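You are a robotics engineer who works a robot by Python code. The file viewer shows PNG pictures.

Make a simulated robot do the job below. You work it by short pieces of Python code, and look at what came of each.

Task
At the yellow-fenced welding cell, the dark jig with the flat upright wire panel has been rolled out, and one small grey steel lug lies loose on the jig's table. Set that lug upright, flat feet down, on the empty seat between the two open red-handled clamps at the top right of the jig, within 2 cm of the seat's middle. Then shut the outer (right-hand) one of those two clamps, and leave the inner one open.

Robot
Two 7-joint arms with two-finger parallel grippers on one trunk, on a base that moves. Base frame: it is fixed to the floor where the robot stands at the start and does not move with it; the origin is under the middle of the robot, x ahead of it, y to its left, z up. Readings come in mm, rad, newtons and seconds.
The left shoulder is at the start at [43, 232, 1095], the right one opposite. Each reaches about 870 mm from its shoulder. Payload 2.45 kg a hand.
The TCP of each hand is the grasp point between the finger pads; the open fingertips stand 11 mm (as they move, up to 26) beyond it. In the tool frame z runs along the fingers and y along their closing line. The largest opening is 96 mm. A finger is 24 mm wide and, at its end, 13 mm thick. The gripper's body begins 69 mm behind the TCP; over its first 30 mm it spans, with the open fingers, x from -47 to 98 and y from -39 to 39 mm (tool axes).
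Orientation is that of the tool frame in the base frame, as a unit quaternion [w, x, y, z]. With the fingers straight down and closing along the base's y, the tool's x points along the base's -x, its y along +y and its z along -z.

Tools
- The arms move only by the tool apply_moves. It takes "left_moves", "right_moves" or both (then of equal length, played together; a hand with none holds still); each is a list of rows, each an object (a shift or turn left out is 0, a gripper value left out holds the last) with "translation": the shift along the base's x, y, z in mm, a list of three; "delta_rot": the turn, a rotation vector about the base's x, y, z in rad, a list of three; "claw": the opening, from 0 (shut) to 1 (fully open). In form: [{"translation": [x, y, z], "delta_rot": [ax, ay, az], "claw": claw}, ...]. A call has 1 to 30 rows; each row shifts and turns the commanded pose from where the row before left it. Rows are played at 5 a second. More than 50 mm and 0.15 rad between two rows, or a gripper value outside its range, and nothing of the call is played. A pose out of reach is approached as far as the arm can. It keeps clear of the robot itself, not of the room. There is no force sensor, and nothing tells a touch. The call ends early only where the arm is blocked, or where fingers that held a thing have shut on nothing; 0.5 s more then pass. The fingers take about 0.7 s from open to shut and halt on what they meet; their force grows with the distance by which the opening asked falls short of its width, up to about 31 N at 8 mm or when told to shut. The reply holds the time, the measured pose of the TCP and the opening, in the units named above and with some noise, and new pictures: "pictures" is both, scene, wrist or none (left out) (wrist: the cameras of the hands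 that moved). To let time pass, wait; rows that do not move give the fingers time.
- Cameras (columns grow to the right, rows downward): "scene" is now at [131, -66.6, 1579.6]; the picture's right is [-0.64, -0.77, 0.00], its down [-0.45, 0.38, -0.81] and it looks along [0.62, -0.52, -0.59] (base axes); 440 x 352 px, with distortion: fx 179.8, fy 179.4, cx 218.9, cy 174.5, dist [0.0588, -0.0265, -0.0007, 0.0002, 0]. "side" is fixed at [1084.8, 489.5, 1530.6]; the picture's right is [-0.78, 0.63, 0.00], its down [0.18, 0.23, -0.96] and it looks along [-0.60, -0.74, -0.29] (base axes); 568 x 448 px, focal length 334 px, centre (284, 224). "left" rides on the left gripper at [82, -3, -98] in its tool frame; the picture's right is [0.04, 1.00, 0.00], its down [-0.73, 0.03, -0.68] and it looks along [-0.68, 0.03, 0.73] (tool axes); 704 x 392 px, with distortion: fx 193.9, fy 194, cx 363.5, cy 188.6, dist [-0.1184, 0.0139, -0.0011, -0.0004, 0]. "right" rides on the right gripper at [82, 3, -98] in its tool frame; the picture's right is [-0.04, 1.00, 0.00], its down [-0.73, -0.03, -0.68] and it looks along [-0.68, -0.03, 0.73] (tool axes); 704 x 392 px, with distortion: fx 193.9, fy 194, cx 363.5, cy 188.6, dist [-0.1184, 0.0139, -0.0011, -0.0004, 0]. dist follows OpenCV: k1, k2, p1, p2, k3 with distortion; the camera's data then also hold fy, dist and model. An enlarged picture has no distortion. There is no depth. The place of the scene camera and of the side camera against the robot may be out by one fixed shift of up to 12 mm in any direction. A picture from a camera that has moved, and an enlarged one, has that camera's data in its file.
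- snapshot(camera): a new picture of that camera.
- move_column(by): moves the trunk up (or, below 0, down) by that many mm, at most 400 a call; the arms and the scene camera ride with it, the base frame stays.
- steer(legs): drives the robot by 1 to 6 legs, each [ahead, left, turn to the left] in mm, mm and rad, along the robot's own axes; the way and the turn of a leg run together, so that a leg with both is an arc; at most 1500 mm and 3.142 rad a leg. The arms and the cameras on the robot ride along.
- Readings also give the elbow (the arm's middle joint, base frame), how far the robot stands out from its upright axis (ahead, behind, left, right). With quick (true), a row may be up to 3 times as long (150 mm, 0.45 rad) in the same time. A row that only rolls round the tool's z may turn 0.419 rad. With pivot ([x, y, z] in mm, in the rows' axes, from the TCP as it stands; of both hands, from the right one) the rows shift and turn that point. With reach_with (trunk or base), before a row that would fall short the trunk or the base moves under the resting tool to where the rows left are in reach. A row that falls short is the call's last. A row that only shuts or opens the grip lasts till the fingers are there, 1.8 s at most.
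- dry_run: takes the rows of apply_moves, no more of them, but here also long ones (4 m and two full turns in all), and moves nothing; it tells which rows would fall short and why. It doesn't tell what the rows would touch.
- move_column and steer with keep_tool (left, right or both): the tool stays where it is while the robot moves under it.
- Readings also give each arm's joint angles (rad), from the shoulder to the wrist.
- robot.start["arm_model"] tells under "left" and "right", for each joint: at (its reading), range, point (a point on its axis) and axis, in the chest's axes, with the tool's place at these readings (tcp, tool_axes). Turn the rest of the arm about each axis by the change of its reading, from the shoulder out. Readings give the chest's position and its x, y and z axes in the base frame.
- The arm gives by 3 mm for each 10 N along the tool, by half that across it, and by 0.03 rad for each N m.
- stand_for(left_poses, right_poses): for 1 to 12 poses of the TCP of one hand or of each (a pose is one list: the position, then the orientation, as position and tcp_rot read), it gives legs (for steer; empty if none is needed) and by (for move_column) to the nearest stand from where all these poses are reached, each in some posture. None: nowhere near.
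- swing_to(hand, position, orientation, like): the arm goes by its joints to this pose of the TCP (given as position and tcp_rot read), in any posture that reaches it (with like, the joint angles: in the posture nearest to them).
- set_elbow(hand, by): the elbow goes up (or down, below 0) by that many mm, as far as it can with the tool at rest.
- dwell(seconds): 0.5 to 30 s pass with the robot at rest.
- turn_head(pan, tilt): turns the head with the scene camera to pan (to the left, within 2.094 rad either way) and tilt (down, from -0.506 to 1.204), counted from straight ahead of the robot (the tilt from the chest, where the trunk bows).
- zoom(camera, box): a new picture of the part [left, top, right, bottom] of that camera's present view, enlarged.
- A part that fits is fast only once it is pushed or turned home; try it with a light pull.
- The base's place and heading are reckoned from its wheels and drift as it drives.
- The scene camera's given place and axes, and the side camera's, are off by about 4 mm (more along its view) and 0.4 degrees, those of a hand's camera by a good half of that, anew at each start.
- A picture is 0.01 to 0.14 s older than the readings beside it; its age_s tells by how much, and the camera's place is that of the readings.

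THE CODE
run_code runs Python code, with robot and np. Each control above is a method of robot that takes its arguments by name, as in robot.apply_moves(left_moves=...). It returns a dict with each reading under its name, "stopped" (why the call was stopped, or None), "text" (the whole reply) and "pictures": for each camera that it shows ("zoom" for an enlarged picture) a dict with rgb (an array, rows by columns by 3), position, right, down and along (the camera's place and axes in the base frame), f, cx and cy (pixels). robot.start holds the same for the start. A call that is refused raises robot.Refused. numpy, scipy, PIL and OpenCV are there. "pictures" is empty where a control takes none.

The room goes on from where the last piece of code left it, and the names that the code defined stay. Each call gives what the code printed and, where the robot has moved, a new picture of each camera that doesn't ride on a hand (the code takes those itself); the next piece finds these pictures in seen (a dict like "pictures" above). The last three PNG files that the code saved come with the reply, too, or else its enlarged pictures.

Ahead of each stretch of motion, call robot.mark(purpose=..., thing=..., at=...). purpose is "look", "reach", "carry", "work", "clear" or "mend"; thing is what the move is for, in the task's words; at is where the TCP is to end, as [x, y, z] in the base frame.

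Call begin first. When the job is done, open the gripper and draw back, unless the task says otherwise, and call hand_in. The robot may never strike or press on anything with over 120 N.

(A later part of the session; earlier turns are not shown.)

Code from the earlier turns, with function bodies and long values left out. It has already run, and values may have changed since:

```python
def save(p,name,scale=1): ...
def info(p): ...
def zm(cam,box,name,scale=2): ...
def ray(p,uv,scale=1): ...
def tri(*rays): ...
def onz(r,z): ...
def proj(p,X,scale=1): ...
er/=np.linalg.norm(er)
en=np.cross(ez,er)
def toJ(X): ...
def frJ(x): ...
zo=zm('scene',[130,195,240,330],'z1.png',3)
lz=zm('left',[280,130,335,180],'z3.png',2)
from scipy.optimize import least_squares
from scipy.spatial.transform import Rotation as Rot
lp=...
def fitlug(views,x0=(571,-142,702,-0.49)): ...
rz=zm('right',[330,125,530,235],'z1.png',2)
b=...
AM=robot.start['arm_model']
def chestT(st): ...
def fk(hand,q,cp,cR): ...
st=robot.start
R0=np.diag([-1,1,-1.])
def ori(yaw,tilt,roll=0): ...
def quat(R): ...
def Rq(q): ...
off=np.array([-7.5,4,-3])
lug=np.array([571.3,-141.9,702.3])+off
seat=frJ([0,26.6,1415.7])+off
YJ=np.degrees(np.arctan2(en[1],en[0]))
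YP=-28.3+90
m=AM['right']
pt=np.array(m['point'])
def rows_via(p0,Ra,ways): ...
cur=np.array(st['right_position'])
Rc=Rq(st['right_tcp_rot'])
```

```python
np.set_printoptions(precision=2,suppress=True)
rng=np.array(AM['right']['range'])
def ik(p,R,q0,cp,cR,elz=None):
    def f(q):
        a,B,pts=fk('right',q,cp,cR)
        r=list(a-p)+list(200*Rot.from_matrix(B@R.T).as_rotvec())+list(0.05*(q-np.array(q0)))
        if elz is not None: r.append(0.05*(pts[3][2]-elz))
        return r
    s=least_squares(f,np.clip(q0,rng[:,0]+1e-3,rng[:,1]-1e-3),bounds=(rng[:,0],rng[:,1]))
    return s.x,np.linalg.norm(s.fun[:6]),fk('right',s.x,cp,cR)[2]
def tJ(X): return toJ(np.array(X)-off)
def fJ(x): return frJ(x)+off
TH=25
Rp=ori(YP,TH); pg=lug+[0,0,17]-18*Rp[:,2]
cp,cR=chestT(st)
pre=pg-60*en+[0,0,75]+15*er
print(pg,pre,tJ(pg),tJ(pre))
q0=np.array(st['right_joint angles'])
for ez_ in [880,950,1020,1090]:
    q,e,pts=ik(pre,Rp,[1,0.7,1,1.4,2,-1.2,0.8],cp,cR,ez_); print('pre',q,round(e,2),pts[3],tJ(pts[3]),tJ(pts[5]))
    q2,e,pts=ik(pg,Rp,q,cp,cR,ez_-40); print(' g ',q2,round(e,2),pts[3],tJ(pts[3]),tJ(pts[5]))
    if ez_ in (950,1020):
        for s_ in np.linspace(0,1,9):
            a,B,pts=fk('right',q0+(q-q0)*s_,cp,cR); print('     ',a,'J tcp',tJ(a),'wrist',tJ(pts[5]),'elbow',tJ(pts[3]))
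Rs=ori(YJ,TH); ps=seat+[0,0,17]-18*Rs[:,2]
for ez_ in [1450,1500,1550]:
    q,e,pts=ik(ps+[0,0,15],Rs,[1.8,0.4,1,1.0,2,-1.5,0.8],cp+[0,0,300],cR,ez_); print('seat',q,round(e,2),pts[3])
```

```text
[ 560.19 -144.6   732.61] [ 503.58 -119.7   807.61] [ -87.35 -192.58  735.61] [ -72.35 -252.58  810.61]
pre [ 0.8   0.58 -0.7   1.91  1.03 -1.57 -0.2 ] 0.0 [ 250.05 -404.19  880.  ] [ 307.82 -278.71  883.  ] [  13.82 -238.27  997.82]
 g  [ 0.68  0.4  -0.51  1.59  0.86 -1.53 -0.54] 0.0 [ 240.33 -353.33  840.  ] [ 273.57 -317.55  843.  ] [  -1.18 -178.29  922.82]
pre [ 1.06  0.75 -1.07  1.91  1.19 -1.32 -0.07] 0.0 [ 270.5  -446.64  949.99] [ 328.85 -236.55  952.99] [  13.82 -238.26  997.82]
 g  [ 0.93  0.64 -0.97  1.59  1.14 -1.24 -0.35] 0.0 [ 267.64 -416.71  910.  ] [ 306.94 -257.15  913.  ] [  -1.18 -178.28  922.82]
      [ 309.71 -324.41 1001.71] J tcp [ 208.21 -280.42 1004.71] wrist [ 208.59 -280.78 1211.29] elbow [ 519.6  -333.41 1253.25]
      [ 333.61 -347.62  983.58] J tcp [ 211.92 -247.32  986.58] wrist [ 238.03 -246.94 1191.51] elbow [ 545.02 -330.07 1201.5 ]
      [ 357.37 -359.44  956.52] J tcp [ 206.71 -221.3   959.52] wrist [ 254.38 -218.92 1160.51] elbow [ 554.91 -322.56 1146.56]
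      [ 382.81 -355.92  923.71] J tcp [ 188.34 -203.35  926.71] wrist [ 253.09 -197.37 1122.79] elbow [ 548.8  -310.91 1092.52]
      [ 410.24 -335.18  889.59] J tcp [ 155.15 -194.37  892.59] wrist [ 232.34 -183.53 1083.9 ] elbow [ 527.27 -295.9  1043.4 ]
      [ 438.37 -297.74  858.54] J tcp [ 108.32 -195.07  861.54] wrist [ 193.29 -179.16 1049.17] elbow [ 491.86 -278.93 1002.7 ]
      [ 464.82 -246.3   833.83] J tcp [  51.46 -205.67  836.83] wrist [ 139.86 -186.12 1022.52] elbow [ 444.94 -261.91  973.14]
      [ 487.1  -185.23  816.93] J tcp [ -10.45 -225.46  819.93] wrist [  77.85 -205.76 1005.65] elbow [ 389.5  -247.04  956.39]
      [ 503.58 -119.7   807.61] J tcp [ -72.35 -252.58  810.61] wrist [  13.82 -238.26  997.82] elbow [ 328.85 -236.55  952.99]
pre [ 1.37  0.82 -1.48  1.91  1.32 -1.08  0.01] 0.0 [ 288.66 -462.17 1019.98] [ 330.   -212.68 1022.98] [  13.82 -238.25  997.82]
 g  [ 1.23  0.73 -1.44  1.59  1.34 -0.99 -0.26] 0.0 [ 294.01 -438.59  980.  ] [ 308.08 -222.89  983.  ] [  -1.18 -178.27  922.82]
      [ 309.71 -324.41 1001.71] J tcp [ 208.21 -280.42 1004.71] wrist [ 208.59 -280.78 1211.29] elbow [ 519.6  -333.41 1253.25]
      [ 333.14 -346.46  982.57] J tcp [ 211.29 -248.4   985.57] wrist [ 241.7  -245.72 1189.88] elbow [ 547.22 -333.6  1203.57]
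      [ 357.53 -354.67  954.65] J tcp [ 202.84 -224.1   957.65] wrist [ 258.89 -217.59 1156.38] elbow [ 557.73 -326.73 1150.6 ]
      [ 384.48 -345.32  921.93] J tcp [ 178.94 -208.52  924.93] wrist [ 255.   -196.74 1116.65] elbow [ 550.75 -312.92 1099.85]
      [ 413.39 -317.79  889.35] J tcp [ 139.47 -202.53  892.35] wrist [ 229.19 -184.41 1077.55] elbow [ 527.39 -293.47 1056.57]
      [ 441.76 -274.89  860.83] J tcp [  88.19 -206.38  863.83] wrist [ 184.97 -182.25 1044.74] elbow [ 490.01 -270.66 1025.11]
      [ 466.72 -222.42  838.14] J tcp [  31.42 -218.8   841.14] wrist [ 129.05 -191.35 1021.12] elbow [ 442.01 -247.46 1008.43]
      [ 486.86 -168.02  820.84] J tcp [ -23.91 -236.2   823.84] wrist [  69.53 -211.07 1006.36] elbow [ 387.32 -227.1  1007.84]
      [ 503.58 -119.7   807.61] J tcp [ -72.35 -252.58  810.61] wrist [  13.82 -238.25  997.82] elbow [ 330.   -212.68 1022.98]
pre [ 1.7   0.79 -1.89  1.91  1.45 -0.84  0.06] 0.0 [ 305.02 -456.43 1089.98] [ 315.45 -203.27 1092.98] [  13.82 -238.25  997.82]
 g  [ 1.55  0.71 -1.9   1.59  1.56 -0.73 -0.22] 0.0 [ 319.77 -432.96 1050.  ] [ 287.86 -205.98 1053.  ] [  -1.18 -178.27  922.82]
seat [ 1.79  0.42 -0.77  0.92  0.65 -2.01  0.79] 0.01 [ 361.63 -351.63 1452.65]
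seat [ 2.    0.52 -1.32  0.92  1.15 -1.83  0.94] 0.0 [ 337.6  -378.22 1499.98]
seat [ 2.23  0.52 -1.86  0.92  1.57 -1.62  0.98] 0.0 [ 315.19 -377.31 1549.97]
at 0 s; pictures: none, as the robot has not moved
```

```python
print('yellow post foot',toJ(onz(ray(zo,(1050,155),3),0)),'black post foot',toJ(onz(ray(zo,(1040,287),3),0)))
rr=robot.snapshot(camera='right')['pictures']['right']
print('post foot r',tJ(onz(ray(rr,(548,290),2),0)),'fence foot',tJ(onz(ray(rr,(300,185),2),0)))
print('dark upright foot',toJ(onz(ray(zo,(955,365),3),702)))
def seg(a,b,r,n=12): return [(np.array(a,float)+(np.array(b,float)-a)*t,r) for t in np.linspace(0,1,n)]
OBS={'upH':seg((-15,-104,966),(45,-95,966),14)+seg((45,-95,966),(85,-67,969),12),'loH':seg((55,-92,850),(98,-105,849),14),
 'uprH':seg((-190,-206,825),(-190,-200,750),14),'pin':seg((-118,-328,806),(-118,-328,760),6)+seg((-118,-328,740),(-118,-328,720),25),
 'post':seg((0,-90,705),(0,15,1410),10,40),'shelf':seg((-300,10,1408),(160,10,1408),10,30),'block':seg((-25,-112,718),(35,-112,718),16),'dark':seg((165,-10,705),(165,-10,1330),25,30)}
_,_,lpts=fk('left',st['left_joint angles'],cp,cR)
lp_=np.array(st['left_position'])
OBS['lefthand']=[(tJ(c),r) for c,r in seg(lp_+[0,0,80],lpts[5],45)+seg(lp_+[0,-55,0],lp_+[0,-55,40],16)+seg(lp_+[-82,0,98],lp_+[-82,0,105],22)]
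def spheres(p,R,pts=None,w=96):
    S=[]
    for s_ in (1,-1):
        for c,r in seg((0,s_*(w/2+6),5+(96-w)/5),(0,s_*(w/2+10),-35),13,4)+seg((0,s_*(w/2+10),-35),(0,s_*25,-72),13,4): S.append((p+R@c,r,'finger'))
    for c,r in seg((0,0,-100),(0,0,-206),47,5): S.append((p+R@c,r,'body'))
    for c,r in seg((40,0,-130),(86,0,-106),20,3): S.append((p+R@c,r,'cam'))
    if pts is not None:
        for c,r in seg(pts[5],pts[3],45,8): S.append((c,r,'fore'))
        S.append((pts[3],65,'elbow'))
    return S
def clear(p,R,pts=None,w=96):
    best={}
    for c,r,n in spheres(p,R,pts,w):
        cj=tJ(c)
        for k,o in OBS.items():
            d=min(np.linalg.norm(cj-a)-ra-r for a,ra in o)
            if k not in best or d<best[k][0]: best[k]=(round(d),n)
    return sorted([(v[0],k,v[1]) for k,v in best.items()])[:2]
for pj,yaw,th in [((-50,-270,830),YP,25),((-20,-300,860),55,25),((20,-310,880),45,22)]:
    pre=fJ(pj); Rpre=ori(yaw,th)
    q,e,pts=ik(pre,Rpre,[1.1,0.75,-1.1,1.9,1.2,-1.3,0],cp,cR,980); print(pj,q,e)
    for s_ in np.linspace(0.25,1,7):
        a,B,pts=fk('right',q0+(q-q0)*s_,cp,cR); print('   ',tJ(a),clear(a,B,pts))
q,e,pts=ik(pg,Rp,q,cp,cR,930); print('grasp',clear(pg,Rp,pts,65))
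```

```text
yellow post foot [346.38 796.13   0.  ] black post foot [309.22 573.63   0.  ]
post foot r [367.62 503.26   3.  ] fence foot [1181.96  587.73    3.  ]
dark upright foot [158.1   -3.85 702.  ]
(-50, -270, 830) [ 1.15  0.84 -1.17  2.03  1.25 -1.27  0.02] 2.168003263398332e-06
    [ 207.57 -231.58  960.33] [(157, 'dark', 'body'), (172, 'loH', 'finger')]
    [ 188.92 -218.09  930.41] [(132, 'loH', 'finger'), (140, 'dark', 'body')]
    [ 156.37 -212.59  900.46] [(86, 'loH', 'finger'), (119, 'upH', 'body')]
    [ 111.89 -215.54  874.04] [(46, 'loH', 'finger'), (94, 'upH', 'body')]
    [  59.41 -226.95  853.4 ] [(42, 'loH', 'finger'), (76, 'upH', 'body')]
    [   3.86 -245.86  839.05] [(73, 'loH', 'finger'), (78, 'upH', 'body')]
    [ -50. -270.  830.] [(58, 'pin', 'finger'), (80, 'lefthand', 'body')]
(-20, -300, 860) [ 1.11  0.9  -1.08  2.23  1.2  -1.38  0.25] 7.884300247798748e-06
    [ 211.31 -245.21  960.68] [(172, 'dark', 'body'), (183, 'loH', 'finger')]
    [ 194.67 -237.48  933.93] [(150, 'loH', 'finger'), (161, 'dark', 'body')]
    [ 165.47 -236.39  908.59] [(112, 'loH', 'finger'), (144, 'upH', 'body')]
    [ 125.72 -242.21  887.52] [(80, 'loH', 'finger'), (124, 'upH', 'body')]
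    [  78.86 -255.09  872.44] [(73, 'loH', 'finger'), (110, 'upH', 'body')]
    [  28.94 -274.71  863.62] [(99, 'loH', 'finger'), (107, 'lefthand', 'body')]
    [ -20. -300.  860.] [(59, 'lefthand', 'body'), (94, 'pin', 'finger')]
(20, -310, 880) [ 1.05  0.95 -0.96  2.37  1.19 -1.53  0.48] 1.271732242065173e-05
    [ 217.63 -255.5   962.39] [(183, 'dark', 'body'), (196, 'loH', 'finger')]
    [ 204.97 -251.57  938.1 ] [(170, 'loH', 'finger'), (177, 'dark', 'body')]
    [ 180.92 -252.84  915.76] [(140, 'loH', 'finger'), (166, 'upH', 'body')]
    [ 147.38 -259.32  897.82] [(112, 'loH', 'finger'), (150, 'upH', 'body')]
    [ 107.19 -271.1   885.8 ] [(97, 'loH', 'finger'), (139, 'upH', 'body')]
    [  63.64 -288.12  880.08] [(108, 'loH', 'finger'), (112, 'lefthand', 'finger')]
    [  20. -310.  880.] [(66, 'lefthand', 'body'), (132, 'pin', 'finger')]
grasp [(26, 'upH', 'body'), (51, 'block', 'finger')]
at 0 s; pictures: none, as the robot has not moved
```

```python
pre=fJ((-35,-280,845))
q,e,pts=ik(pre,Rp,[1.1,0.75,-1.1,1.9,1.2,-1.3,0],cp,cR,985)
robot.mark(purpose='reach',thing='small grey steel lug',at=[float(v) for v in pg])
r=robot.swing_to(hand='right',position=[float(v) for v in pre],orientation=[float(v) for v in quat(Rp)],like=[float(v) for v in q])
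print(r['text']); st=r
w=robot.snapshot(camera='right')['pictures']['right']; save(w,'r.png',2)
c=proj(w,lug+[0,0,12])[0]; print(c)
w1=zm('right',[c[0]-54,c[1]-30,c[0]+54,c[1]+30],'z1.png',2)
```

```text
time_s: 3.4
left_position: [383.6, -3.9, 999.4]
left_tcp_rot: [-0.001, 0.0, 1.0, 0.001]
left_width: 96.0
left_joint angles: [1.74, 0.291, -1.288, 1.934, -1.41, 1.829, -1.47]
left_elbow: [378.9, 301.4, 1122.1]
right_position: [460.0, -132.8, 841.3]
right_tcp_rot: [0.187, -0.5, 0.839, 0.111]
right_width: 96.0
right_joint angles: [1.133, 0.881, -1.114, 2.124, 1.257, -1.321, 0.063]
right_elbow: [252.3, -479.0, 979.6]
trunk travel left (down, up): [-264.0, 303.0]
robot x, y, heading: [-1.6, -1.8, -0.001]
stands out: [520.0, 299.0, 365.0, 556.0]
chest position: [28.1, -1.1, 1096.0]
chest axes: [[0.9934, 0.0002, -0.1146], [0.0, 1.0, 0.0014], [0.1146, -0.0014, 0.9934]]
head pan, tilt: [-0.698, 0.627]
[284.72  99.  ]
z1.png {'position': array([ 401.4, -233.4,  895.7]), 'right': array([-0.86,  0.51,  0.02]), 'down': array([0.21, 0.32, 0.93]), 'along': array([ 0.47,  0.8 , -0.38]), 'f': 1029.8, 'cx': 813.7, 'cy': 710.8, 'age_s': 0.017} (390, 704, 3)
at 3 s; pictures: scene, side, r.png, z1.png
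```

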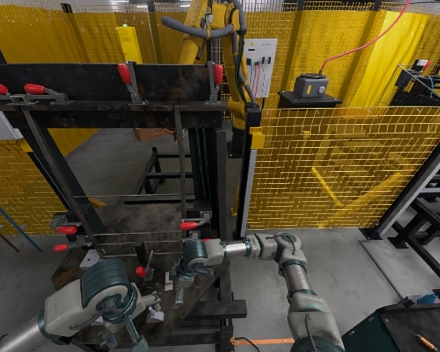

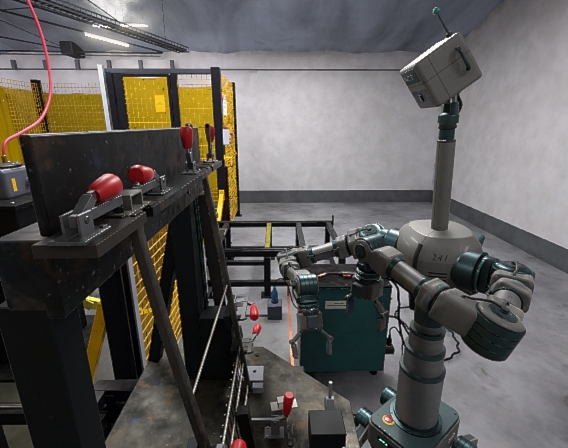

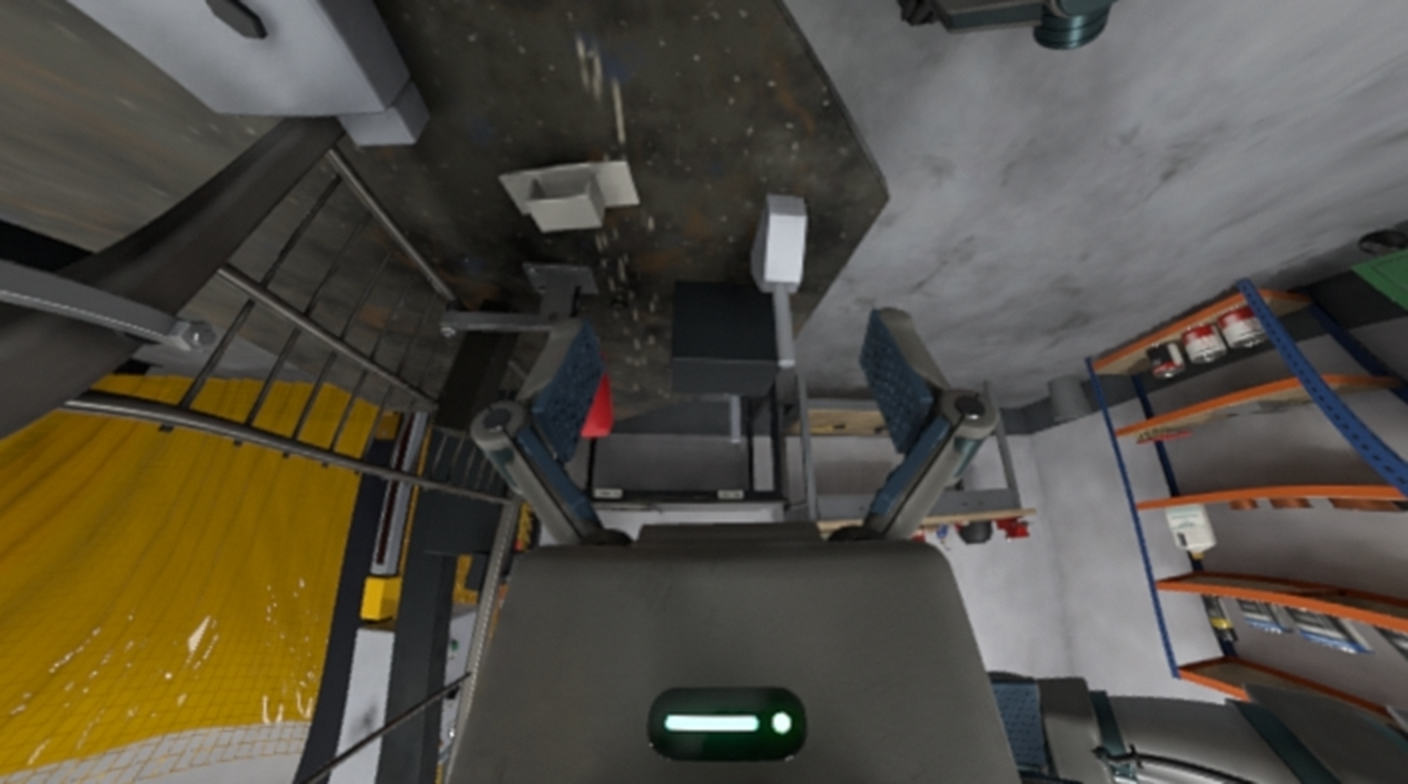

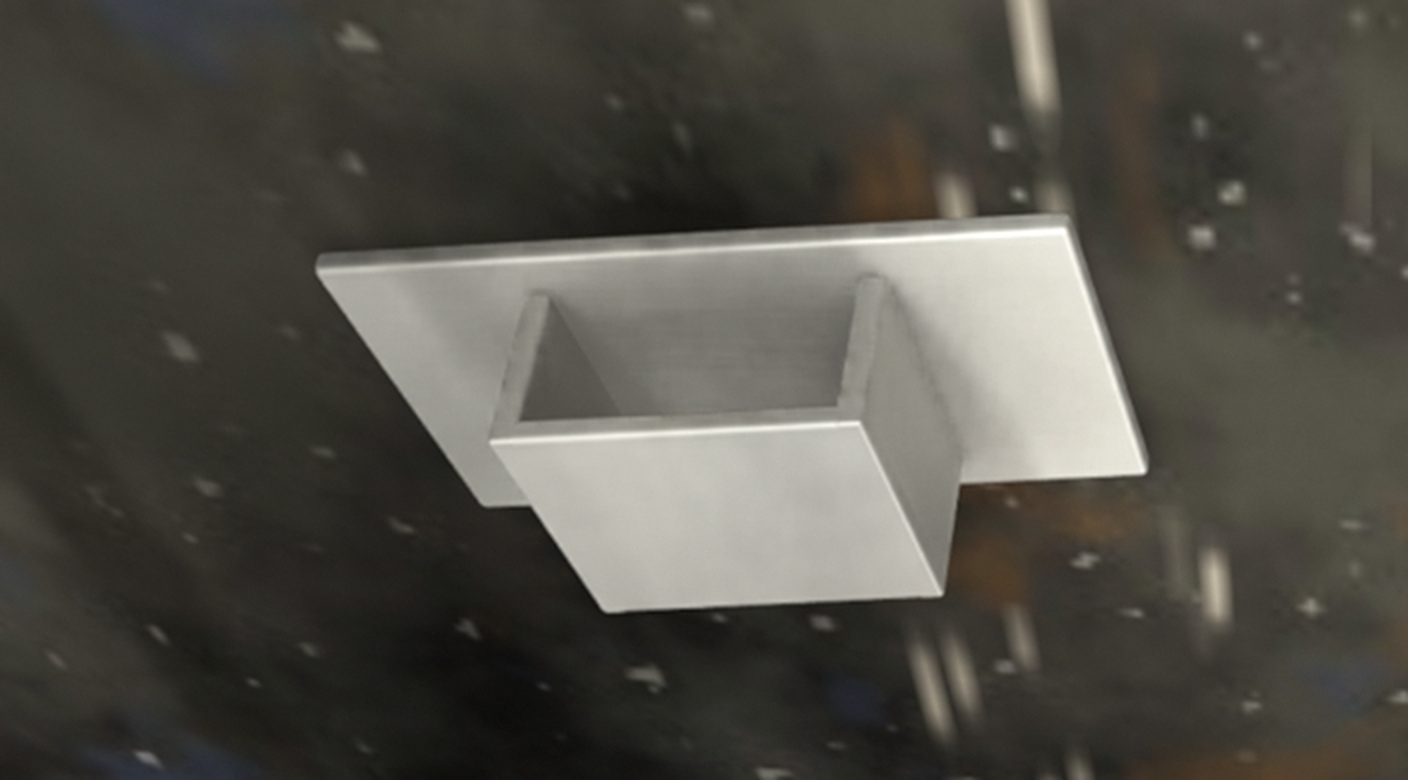

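```python
wp={'FR':(316,270),'NR':(1067,229),'NL':(1146,473),'FL':(483,507),'tFR':(489,443),'tNR':(860,423),'tNL':(943,597),'tFL':(605,613)}
print('right',fitlug([(w1,wp,2)]))
print('right+left',fitlug([(w1,wp,2),(lz,lp,2)]))
T={}
for k in wp:
    T[k],e=tri(ray(w1,wp[k],2),ray(lz,lp[k],2)); print(k,T[k],e)
print(np.linalg.norm(T['FR']-T['NR']),np.linalg.norm(T['FL']-T['NL']),np.linalg.norm(T['NL']-T['NR']),np.linalg.norm(T['tFR']-T['tNR']),np.linalg.norm(T['tNL']-T['tNR']))
print('FR right-right',tri(ray(w1,wp['FR'],2),ray(rz,(602,438),2)))
```

```text
right (array([ 569.1 , -135.45,  695.58]), np.float64(-28.01131577331344), np.float64(1.0520081436257995))
right+left (array([ 563.68, -138.38,  700.93]), np.float64(-27.77212041507961), np.float64(7.090098808771844))
FR [ 589.64 -170.29  704.85] [0.8, 0.8]
NR [ 521.55 -133.71  704.13] [0.9, 0.9]
NL [ 536.29 -106.44  703.93] [0.8, 0.8]
FL [ 604.43 -143.26  704.93] [0.6, 0.6]
tFR [ 573.78 -157.67  725.87] [0.7, 0.7]
tNR [ 541.17 -139.86  725.2 ] [0.7, 0.7]
tNL [ 551.62 -119.66  725.6 ] [0.7, 0.7]
tFL [ 584.34 -137.59  726.09] [0.7, 0.7]
77.29357455181653 77.4663405537963 31.003045639477417 37.16178826668262 22.74476281825361
FR right-right (array([ 611.93, -163.53,  682.92]), [0.6, 0.6])
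at 3 s; pictures: none, as the robot has not moved
```

```python
from scipy.spatial.transform import Slerp
cmd_p=pre.copy(); cmd_R=Rp.copy(); cmd_c=1.0
def mkrows(poses,claws=None):
    rows=rows_via(cmd_p,cmd_R,poses)
    if claws is not None:
        for r_,c in zip(rows,claws):
            if c is not None: r_['claw']=float(c)
    return rows
def play(poses,claws=None,dry=False,**kw):
    global cmd_p,cmd_R,st
    rows=mkrows(poses,claws)
    if dry:
        r=robot.dry_run(right_moves=rows); print(r['text']); return r
    r=robot.apply_moves(right_moves=rows,**kw); st=r
    cmd_p,cmd_R=np.array(poses[-1][0],float),poses[-1][1]
    print('stopped',r['stopped'],'pos',r['right_position'],'err',np.array(r['right_position'])-cmd_p,'roterr deg',np.degrees(Rot.from_matrix(Rq(r['right_tcp_rot'])@cmd_R.T).as_rotvec()),'w',r['right_width'],'q',r['right_joint angles'],'elbow',r['right_elbow'],'chest',r['chest position'])
    return r
def bez(ctrl,Ra,Rb,n,ease=True):
    out=[]; sl=Slerp([0,1],Rot.from_matrix([Ra,Rb]))
    for i in range(1,n+1):
        t=i/n
        if ease: t=0.5*t+0.5*(3*t*t-2*t**3)
        c=[np.array(x,float) for x in ctrl]
        while len(c)>1: c=[a*(1-t)+b*t for a,b in zip(c[:-1],c[1:])]
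        out.append((c[0],sl(min(t,1)).as_matrix()))
    return out
lug=np.array([566,-137,699.]); YP=-28.1+90; Rp=ori(YP,TH); pg=lug+[0,0,17]-18*Rp[:,2]
la=np.array([np.cos(np.radians(-28.1)),np.sin(np.radians(-28.1)),0])
hov=pg+[0,0,28]-11*la
path=bez([cmd_p,hov-45*la+[0,0,22],hov],cmd_R,Rp,8)
q=np.array(st['right_joint angles'])
for p,R in path:
    q,e,pts=ik(p,R,q,cp,cR); print(tJ(p),clear(p,R,pts,72))
play(path,dry=True)
r=play(path,[0.75]*8)
w=robot.snapshot(camera='right')['pictures']['right']; save(w,'r.png',2)
w2=zm('right',[255,95,465,212],'z1.png',2)
so2=zm('side',[205,275,365,448],'z2.png',2)
```

```text
[ -42.29 -274.31  835.24] [(63, 'pin', 'finger'), (79, 'lefthand', 'body')]
[ -51.74 -265.97  822.31] [(53, 'pin', 'finger'), (85, 'lefthand', 'body')]
[ -61.64 -255.58  808.24] [(48, 'pin', 'finger'), (81, 'upH', 'body')]
[ -70.64 -243.84  794.74] [(42, 'pin', 'finger'), (68, 'upH', 'body')]
[ -77.86 -231.57  783.03] [(39, 'pin', 'finger'), (54, 'upH', 'body')]
[ -82.94 -219.78  773.81] [(42, 'pin', 'finger'), (42, 'upH', 'body')]
[ -86.03 -209.58  767.27] [(32, 'upH', 'body'), (48, 'pin', 'finger')]
[ -87.56 -202.21  763.31] [(25, 'upH', 'body'), (53, 'pin', 'finger')]
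every row is in reach
stopped None pos [551.9, -136.9, 759.8] err [-0.81  1.63 -0.51] roterr deg [ 0.07 -0.01  0.11] w 71.9 q [1.089, 0.712, -1.155, 1.677, 1.234, -1.187, -0.239] elbow [280.9, -437.2, 948.7] chest [28.4, -1.0, 1096.0]
z1.png {'position': array([ 496.7, -238. ,  813.9]), 'right': array([-0.86,  0.5 ,  0.02]), 'down': array([0.2 , 0.32, 0.93]), 'along': array([ 0.46,  0.8 , -0.38]), 'f': 607.7, 'cx': 364.4, 'cy': 313.7, 'age_s': 0.026} (390, 704, 3)
z2.png {'position': array([1084.8,  489.5, 1530.6]), 'right': array([-0.78,  0.63,  0.  ]), 'down': array([ 0.18,  0.23, -0.96]), 'along': array([-0.6 , -0.74, -0.29]), 'f': 865.3, 'cx': 281.4, 'cy': -132.1, 'age_s': 0.057} (448, 568, 3)
at 5 s; pictures: scene, side, r.png, z1.png, z2.png
```

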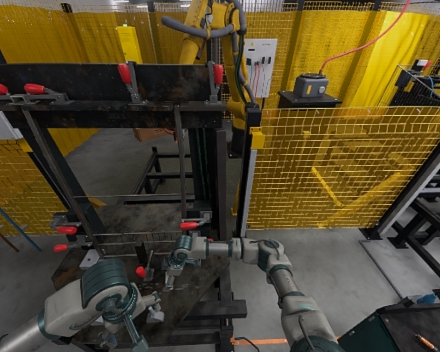

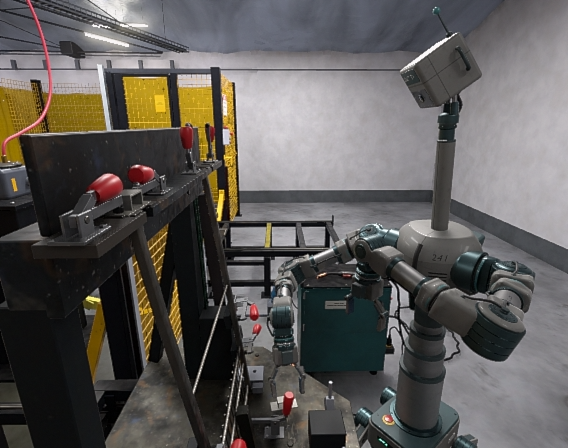

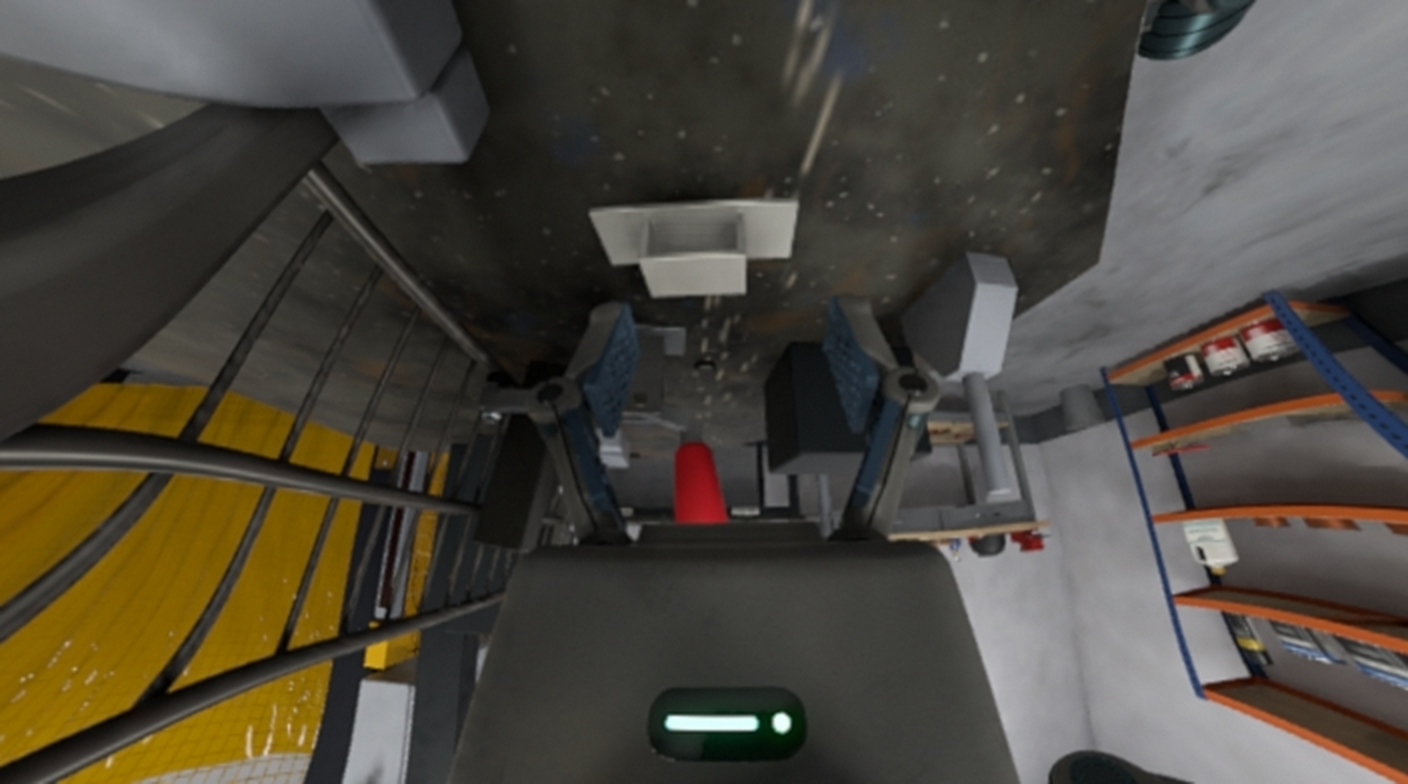

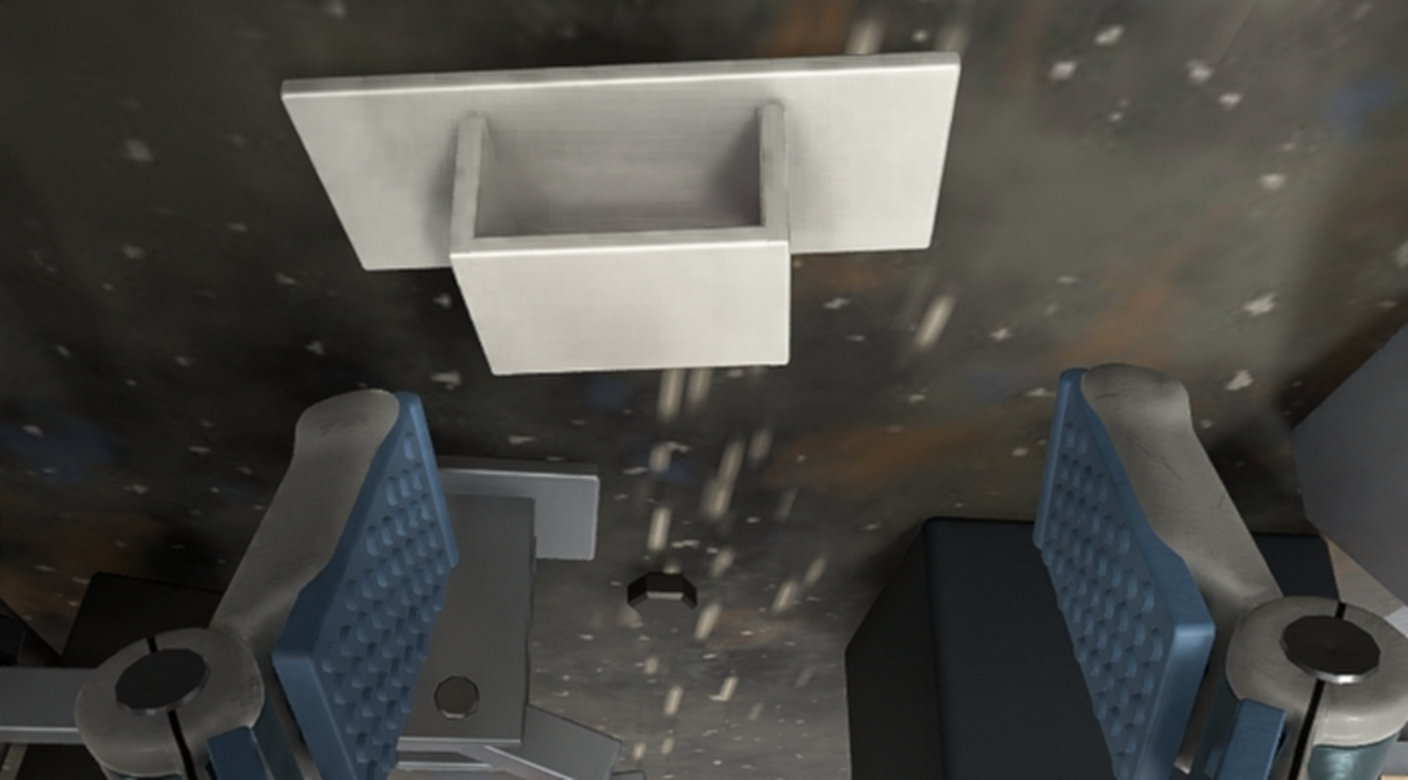

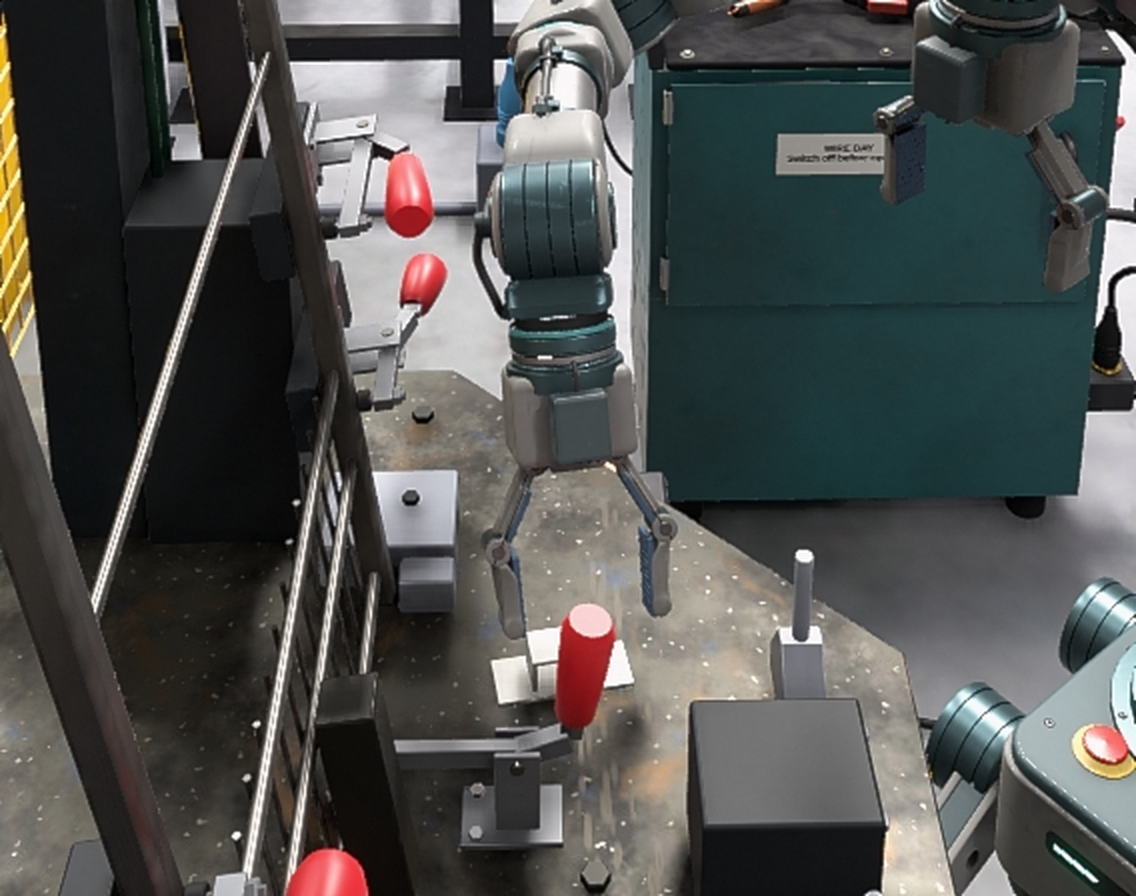

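```python
wp2={'FR':(282,97),'NR':(961,67),'NL':(930,247),'FL':(364,270),'tFR':(450,257),'tNR':(790,243),'tNL':(789,364),'tFL':(492,375)}
print('right2',fitlug([(w2,wp2,2)]))
print('both',fitlug([(w1,wp,2),(w2,wp2,2)]))
T={}
for k in wp:
    T[k],e=tri(ray(w1,wp[k],2),ray(w2,wp2[k],2)); print(k,T[k],e)
print(np.linalg.norm(T['FR']-T['NR']),np.linalg.norm(T['FL']-T['NL']),np.linalg.norm(T['NL']-T['NR']),np.linalg.norm(T['tFR']-T['tNR']),np.linalg.norm(T['tNL']-T['tNR']))
print(np.mean([T[k] for k in ['FR','NR','NL','FL']],0))
# tool pose implied by a hand picture
Cc=np.array([[-0.04,1,0],[-0.73,-0.03,-0.68],[-0.68,-0.03,0.73]])
snaps=[robot.snapshot(camera='right') for _ in range(6)]
print([k for k in snaps[0]])
tp=np.array(st['right_position']); tR=Rq(st['right_tcp_rot'])
print('cam in tool',(np.array(w2['position'])-tp)@tR)
for n,uv,y in [('L tip near',(420,397),-36),('L tip far',(459,562),-36),('R tip near',(1061,373),36),('R tip far',(1033,541),36)]:
    o,d=ray(w2,uv,2); o=(o-tp)@tR; d=d@tR; print(n,o+d*(y-o[1])/d[1])
```

```text
right2 (array([ 567.78, -136.  ,  697.11]), np.float64(-28.038426938068444), np.float64(1.3913301155737157))
both (array([ 567.82, -136.1 ,  697.03]), np.float64(-27.93689160852923), np.float64(1.8401058228291431))
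FR [ 595.65 -168.7   700.12] [0.1, 0.1]
NR [ 524.68 -131.85  700.96] [0.0, 0.0]
NL [ 539.3  -104.35  701.11] [0.0, 0.0]
FL [ 610.68 -140.88  700.07] [0.1, 0.1]
tFR [ 579.31 -155.67  721.49] [0.0, 0.0]
tNR [ 544.74 -137.97  721.97] [0.0, 0.0]
tNL [ 555.72 -117.1   722.01] [0.0, 0.0]
tFL [ 590.91 -134.64  721.14] [0.2, 0.2]
79.96836209935378 80.1956574867147 31.14746358552373 38.84229302616133 23.583336254909668
[ 567.58 -136.44  700.56]
['stopped', 'text', 'taken', 'pictures']
cam in tool [ 81.41   1.32 -97.81]
L tip near [  9.82 -36.    19.17]
L tip far [-13.45 -36.    18.43]
R tip near [ 7.71 36.   22.73]
R tip far [-16.75  36.    22.91]
at 5 s; pictures: none, as the robot has not moved
```

```python
lug=np.array([567.8,-136.1,697.1])
pg=lug+[0,0,19]-Rp@np.array([-2.5,-0.5,18]); print(pg,pg-cmd_p)
robot.mark(purpose='reach',thing='small grey steel lug',at=[float(v) for v in pg])
path=bez([cmd_p,pg+[0,0,16],pg],cmd_R,Rp,4)
r=play(path,[0.72,0.68,0.62,0.56])
w3=zm('right',[255,95,465,212],'z1.png',2)
```

```text
[ 562.71 -144.57  731.36] [ 10.    -6.04 -28.96]
stopped None pos [561.9, -144.8, 731.3] err [-0.81 -0.23 -0.06] roterr deg [-0.18 -0.03  0.08] w 53.7 q [1.058, 0.693, -1.164, 1.595, 1.225, -1.14, -0.305] elbow [279.8, -430.7, 940.0] chest [28.5, -1.0, 1096.0]
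z1.png {'position': array([ 505.8, -246.8,  785.3]), 'right': array([-0.87,  0.5 ,  0.01]), 'down': array([0.2 , 0.32, 0.93]), 'along': array([ 0.46,  0.8 , -0.38]), 'f': 607.7, 'cx': 364.4, 'cy': 313.7, 'age_s': 0.023} (390, 704, 3)
at 7 s; pictures: scene, side, z1.png
```

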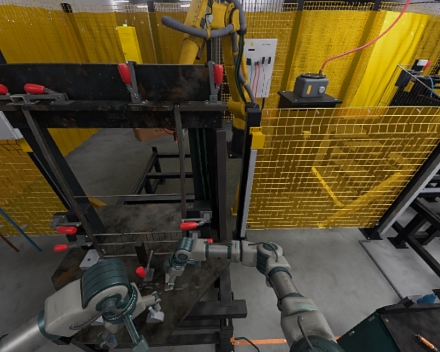

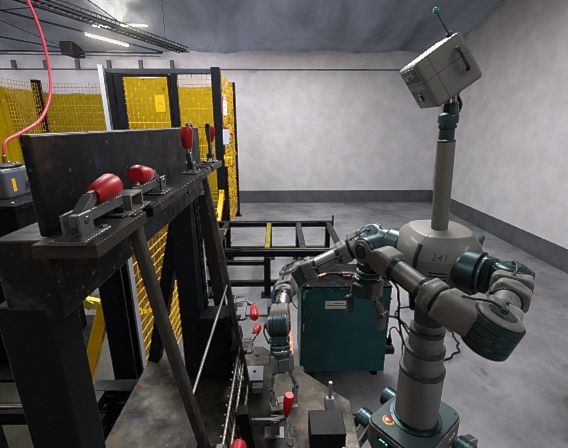

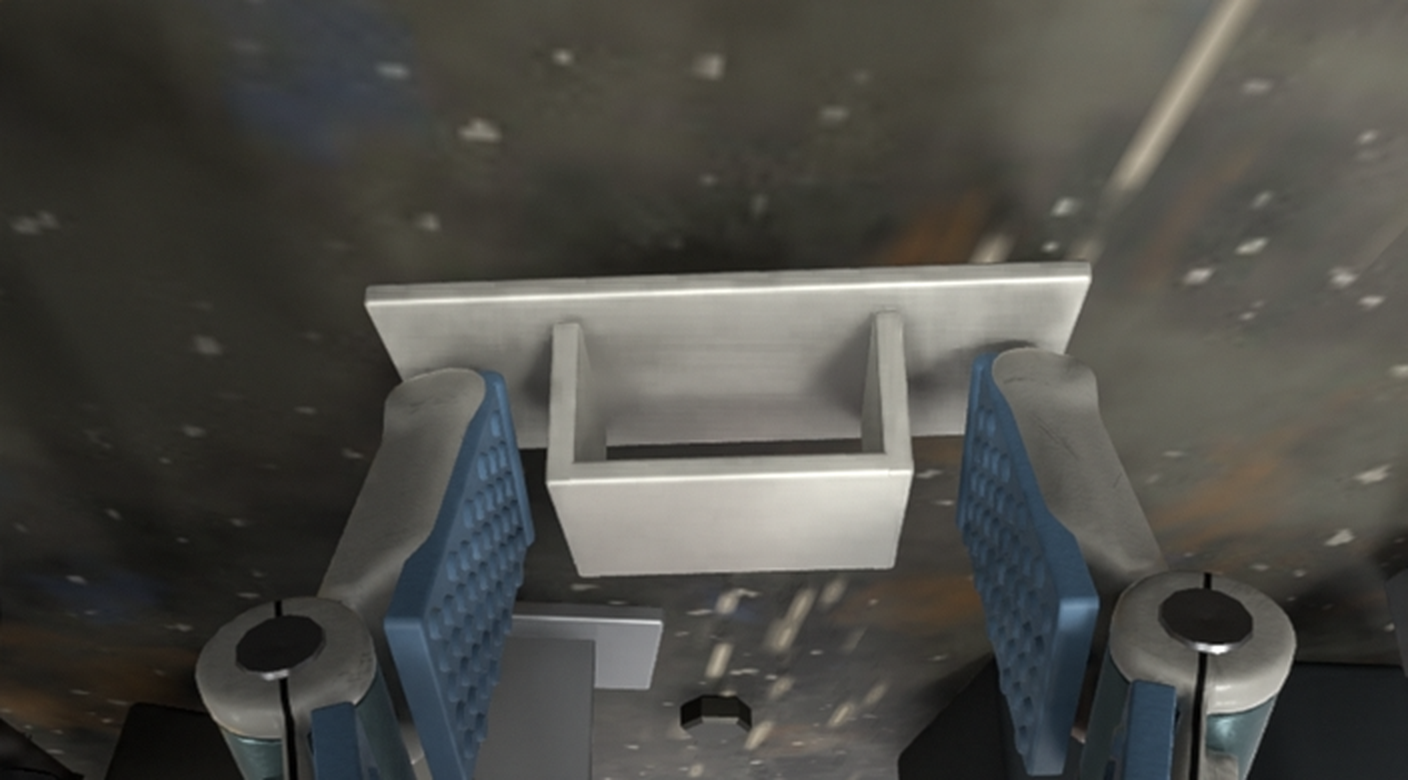

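```python
r=play([(cmd_p,cmd_R)],[0.0])
w4=zm('right',[255,95,465,212],'z1.png',2)
# plan the lift: out from the panel, turning toward the seat's heading
Rs=ori(YJ,TH)
out=fJ((45,-235,1185))
path=[(pg+[0,0,8],Rp)]+bez([pg+[0,0,8],pg+[0,0,35]-30*en,fJ((-45,-265,830))],Rp,ori(YP-10,TH),4,ease=False)
path+=bez([path[-1][0],fJ((20,-290,940)),out],path[-1][1],Rs,13,ease=False)
q=np.array(st['right_joint angles'])
for p,R in path:
    q,e,pts=ik(p,R,q,cp,cR); print(tJ(p),clear(p,R,pts,40),q,round(e,1))
play(path,dry=True)
```

```text
stopped None pos [563.9, -143.4, 732.0] err [1.19 1.17 0.64] roterr deg [-0.1   0.01  0.2 ] w 39.1 q [1.058, 0.691, -1.162, 1.593, 1.227, -1.141, -0.305] elbow [279.0, -427.3, 941.2] chest [28.4, -1.0, 1096.0]
z1.png {'position': array([ 506. , -245. ,  787.1]), 'right': array([-0.87,  0.5 ,  0.02]), 'down': array([0.2 , 0.32, 0.93]), 'along': array([ 0.46,  0.8 , -0.38]), 'f': 607.7, 'cx': 364.4, 'cy': 313.7, 'age_s': 0.038} (390, 704, 3)
[ -88.91 -190.6   742.36] [(21, 'upH', 'body'), (59, 'block', 'finger')] [ 1.06  0.69 -1.16  1.58  1.24 -1.15 -0.31] 0.0
[ -86.16 -206.5   757.96] [(34, 'upH', 'body'), (61, 'pin', 'finger')] [ 1.06  0.71 -1.15  1.68  1.2  -1.17 -0.19] 0.0
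[ -77.93 -224.2   777.77] [(50, 'pin', 'finger'), (54, 'upH', 'body')] [ 1.07  0.75 -1.14  1.8   1.17 -1.21 -0.06] 0.0
[ -64.21 -243.7   801.78] [(51, 'pin', 'finger'), (78, 'upH', 'body')] [ 1.07  0.79 -1.13  1.93  1.15 -1.26  0.07] 0.0
[ -45. -265.  830.] [(57, 'pin', 'finger'), (78, 'lefthand', 'body')] [ 1.09  0.84 -1.1   2.07  1.14 -1.32  0.2 ] 0.0
[ -35.24 -268.37  847.72] [(66, 'pin', 'finger'), (70, 'lefthand', 'body')] [ 1.1   0.86 -1.08  2.14  1.11 -1.38  0.37] 0.0
[ -25.95 -270.8   867.04] [(63, 'lefthand', 'body'), (79, 'pin', 'finger')] [ 1.12  0.87 -1.06  2.21  1.09 -1.45  0.53] 0.0
[ -17.13 -272.28  887.96] [(59, 'lefthand', 'body'), (95, 'pin', 'finger')] [ 1.15  0.87 -1.03  2.26  1.09 -1.53  0.68] 0.0
[  -8.79 -272.81  910.47] [(56, 'lefthand', 'body'), (114, 'pin', 'finger')] [ 1.19  0.87 -1.01  2.29  1.11 -1.62  0.83] 0.0
[  -0.92 -272.4   934.59] [(56, 'lefthand', 'body'), (125, 'upH', 'finger')] [ 1.24  0.85 -0.98  2.32  1.13 -1.71  0.97] 0.0
[   6.48 -271.04  960.3 ] [(58, 'lefthand', 'body'), (121, 'upH', 'finger')] [ 1.29  0.83 -0.95  2.33  1.18 -1.81  1.1 ] 0.0
[  13.4  -268.73  987.6 ] [(64, 'lefthand', 'body'), (120, 'upH', 'finger')] [ 1.36  0.81 -0.93  2.32  1.23 -1.91  1.23] 0.0
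[  19.85 -265.47 1016.51] [(74, 'lefthand', 'finger'), (125, 'upH', 'finger')] [ 1.43  0.77 -0.91  2.29  1.28 -2.    1.35] 0.0
[  25.83 -261.27 1047.01] [(85, 'lefthand', 'body'), (134, 'upH', 'finger')] [ 1.6   0.79 -1.    2.25  1.38 -2.01  1.48] 0.0
[  31.33 -256.12 1079.11] [(86, 'lefthand', 'body'), (148, 'upH', 'finger')] [ 1.77  0.8  -1.1   2.19  1.48 -2.01  1.59] 0.0
[  36.36 -250.03 1112.81] [(91, 'lefthand', 'body'), (168, 'dark', 'elbow')] [ 1.95  0.8  -1.22  2.11  1.57 -2.01  1.67] 0.0
[  40.92 -242.99 1148.11] [(91, 'lefthand', 'cam'), (180, 'dark', 'elbow')] [ 2.12  0.78 -1.34  2.01  1.66 -2.01  1.72] 0.0
[  45. -235. 1185.] [(88, 'lefthand', 'cam'), (183, 'post', 'finger')] [ 2.29  0.75 -1.47  1.89  1.73 -2.01  1.76] 0.0
every row is in reach
at 7 s; pictures: scene, side, z1.png
```

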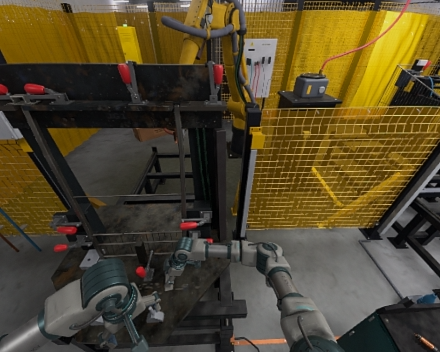

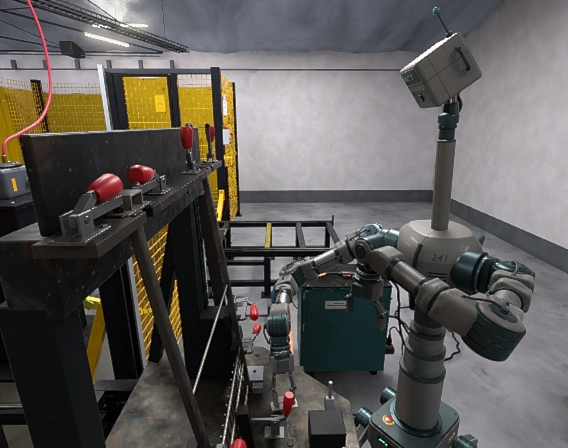

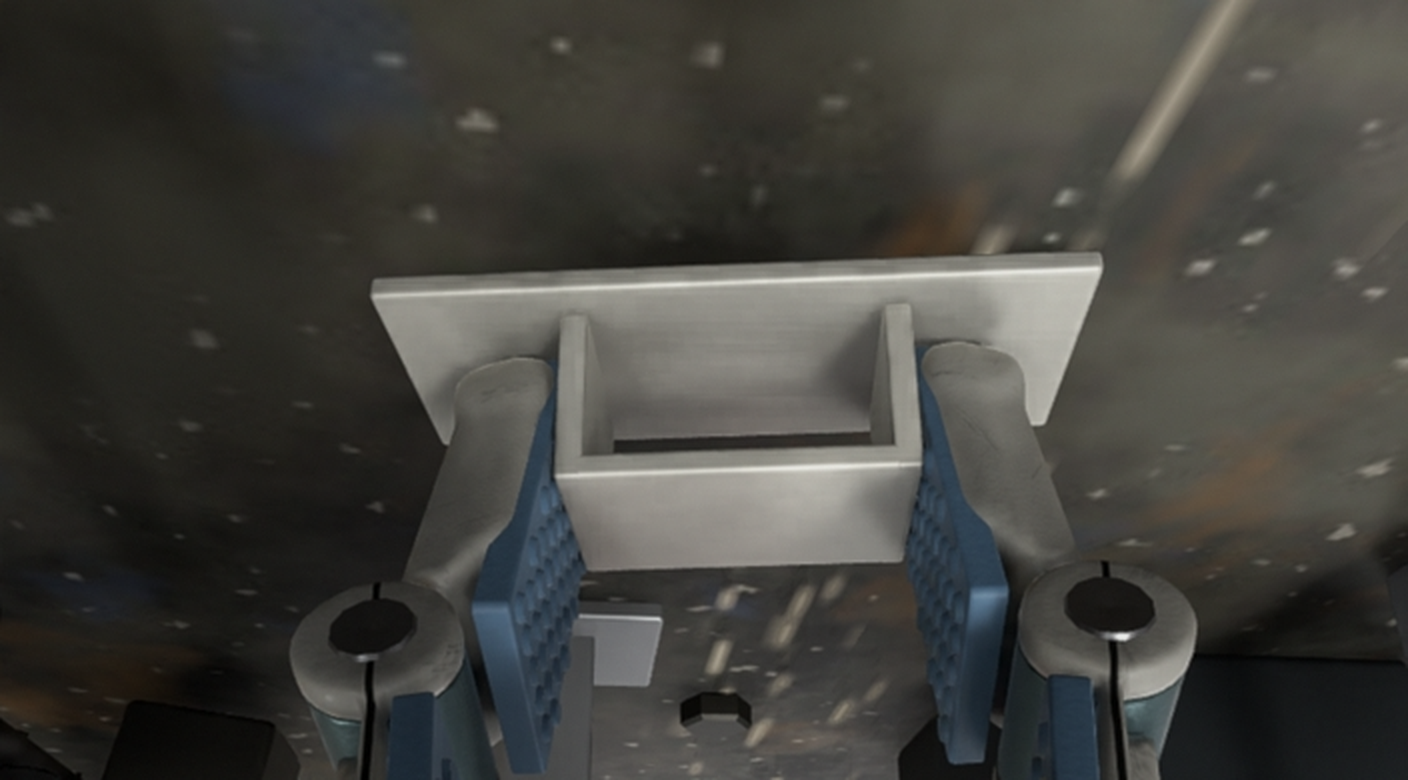

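```python
out=fJ((10,-110,1185))
path=[(pg+[0,0,8],Rp)]+bez([pg+[0,0,8],pg+[0,0,35]-30*en,fJ((-45,-255,830))],Rp,ori(YP-10,TH),4,ease=False)
path+=bez([path[-1][0],fJ((30,-280,960)),out],path[-1][1],Rs,13,ease=False)
q=np.array(st['right_joint angles']); cl=[]
for p,R in path:
    q,e,pts=ik(p,R,q,cp,cR); cl.append(clear(p,R,pts,40)[0])
print(cl,q)
d=play(path,dry=True)
if 'every row is in reach' in d['text']:
    robot.mark(purpose='carry',thing='small grey steel lug',at=[float(v) for v in seat+[0,0,19]-Rs@np.array([-2.5,-0.5,18])])
    r=play(path)
    w5=zm('right',[255,95,465,212],'z1.png',2)
    if r['stopped'] is None and r['right_width']>35:
        r=robot.move_column(by=300); st=r; print(r['text'])
        w=robot.snapshot(camera='right')['pictures']['right']; save(w,'r.png',2)
```

```text
[(21, 'upH', 'body'), (34, 'upH', 'body'), (52, 'pin', 'finger'), (55, 'pin', 'finger'), (63, 'pin', 'finger'), (73, 'pin', 'finger'), (74, 'lefthand', 'body'), (72, 'lefthand', 'body'), (73, 'lefthand', 'body'), (77, 'lefthand', 'body'), (84, 'lefthand', 'body'), (78, 'upH', 'finger'), (77, 'upH', 'finger'), (83, 'upH', 'finger'), (97, 'upH', 'finger'), (96, 'post', 'finger'), (82, 'post', 'finger'), (60, 'post', 'finger')] [ 2.08  0.67 -1.35  1.48  1.39 -2.01  1.36]
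every row is in reach
stopped None pos [566.2, -273.1, 1182.5] err [ 0.36 -0.97  0.5 ] roterr deg [-0.19 -0.12 -0.41] w 39.1 q [2.309, 0.677, -1.682, 1.485, 1.585, -1.838, 1.388] elbow [275.8, -422.9, 1260.0] chest [28.3, -0.8, 1096.2]
z1.png {'position': array([ 477.8, -199.2, 1236.5]), 'right': array([0.64, 0.76, 0.01]), 'down': array([ 0.28, -0.25,  0.93]), 'along': array([ 0.71, -0.59, -0.38]), 'f': 607.7, 'cx': 364.4, 'cy': 313.7, 'age_s': 0.046} (390, 704, 3)
time_s: 15.4
left_position: [383.4, -4.7, 1296.7]
left_tcp_rot: [0.001, 0.001, 1.0, 0.0]
left_width: 96.0
left_joint angles: [1.604, 0.288, -1.278, 1.871, -1.454, 1.848, -1.538]
left_elbow: [357.1, 304.0, 1417.2]
right_position: [567.1, -273.2, 1481.4]
right_tcp_rot: [0.205, 0.317, 0.923, -0.072]
right_width: 39.1
right_joint angles: [1.937, 0.616, -1.306, 1.389, 1.318, -2.018, 1.307]
right_elbow: [294.6, -407.6, 1513.3]
trunk travel left (down, up): [-564.0, 3.0]
robot x, y, heading: [-1.6, -1.8, -0.001]
stands out: [604.0, 299.0, 363.0, 486.0]
chest position: [6.0, -1.6, 1394.8]
chest axes: [[1.0, 0.0, -0.0035], [0.0, 1.0, 0.0014], [0.0035, -0.0014, 1.0]]
head pan, tilt: [-0.698, 0.627]
at 15 s; pictures: scene, side, z1.png, r.png
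```

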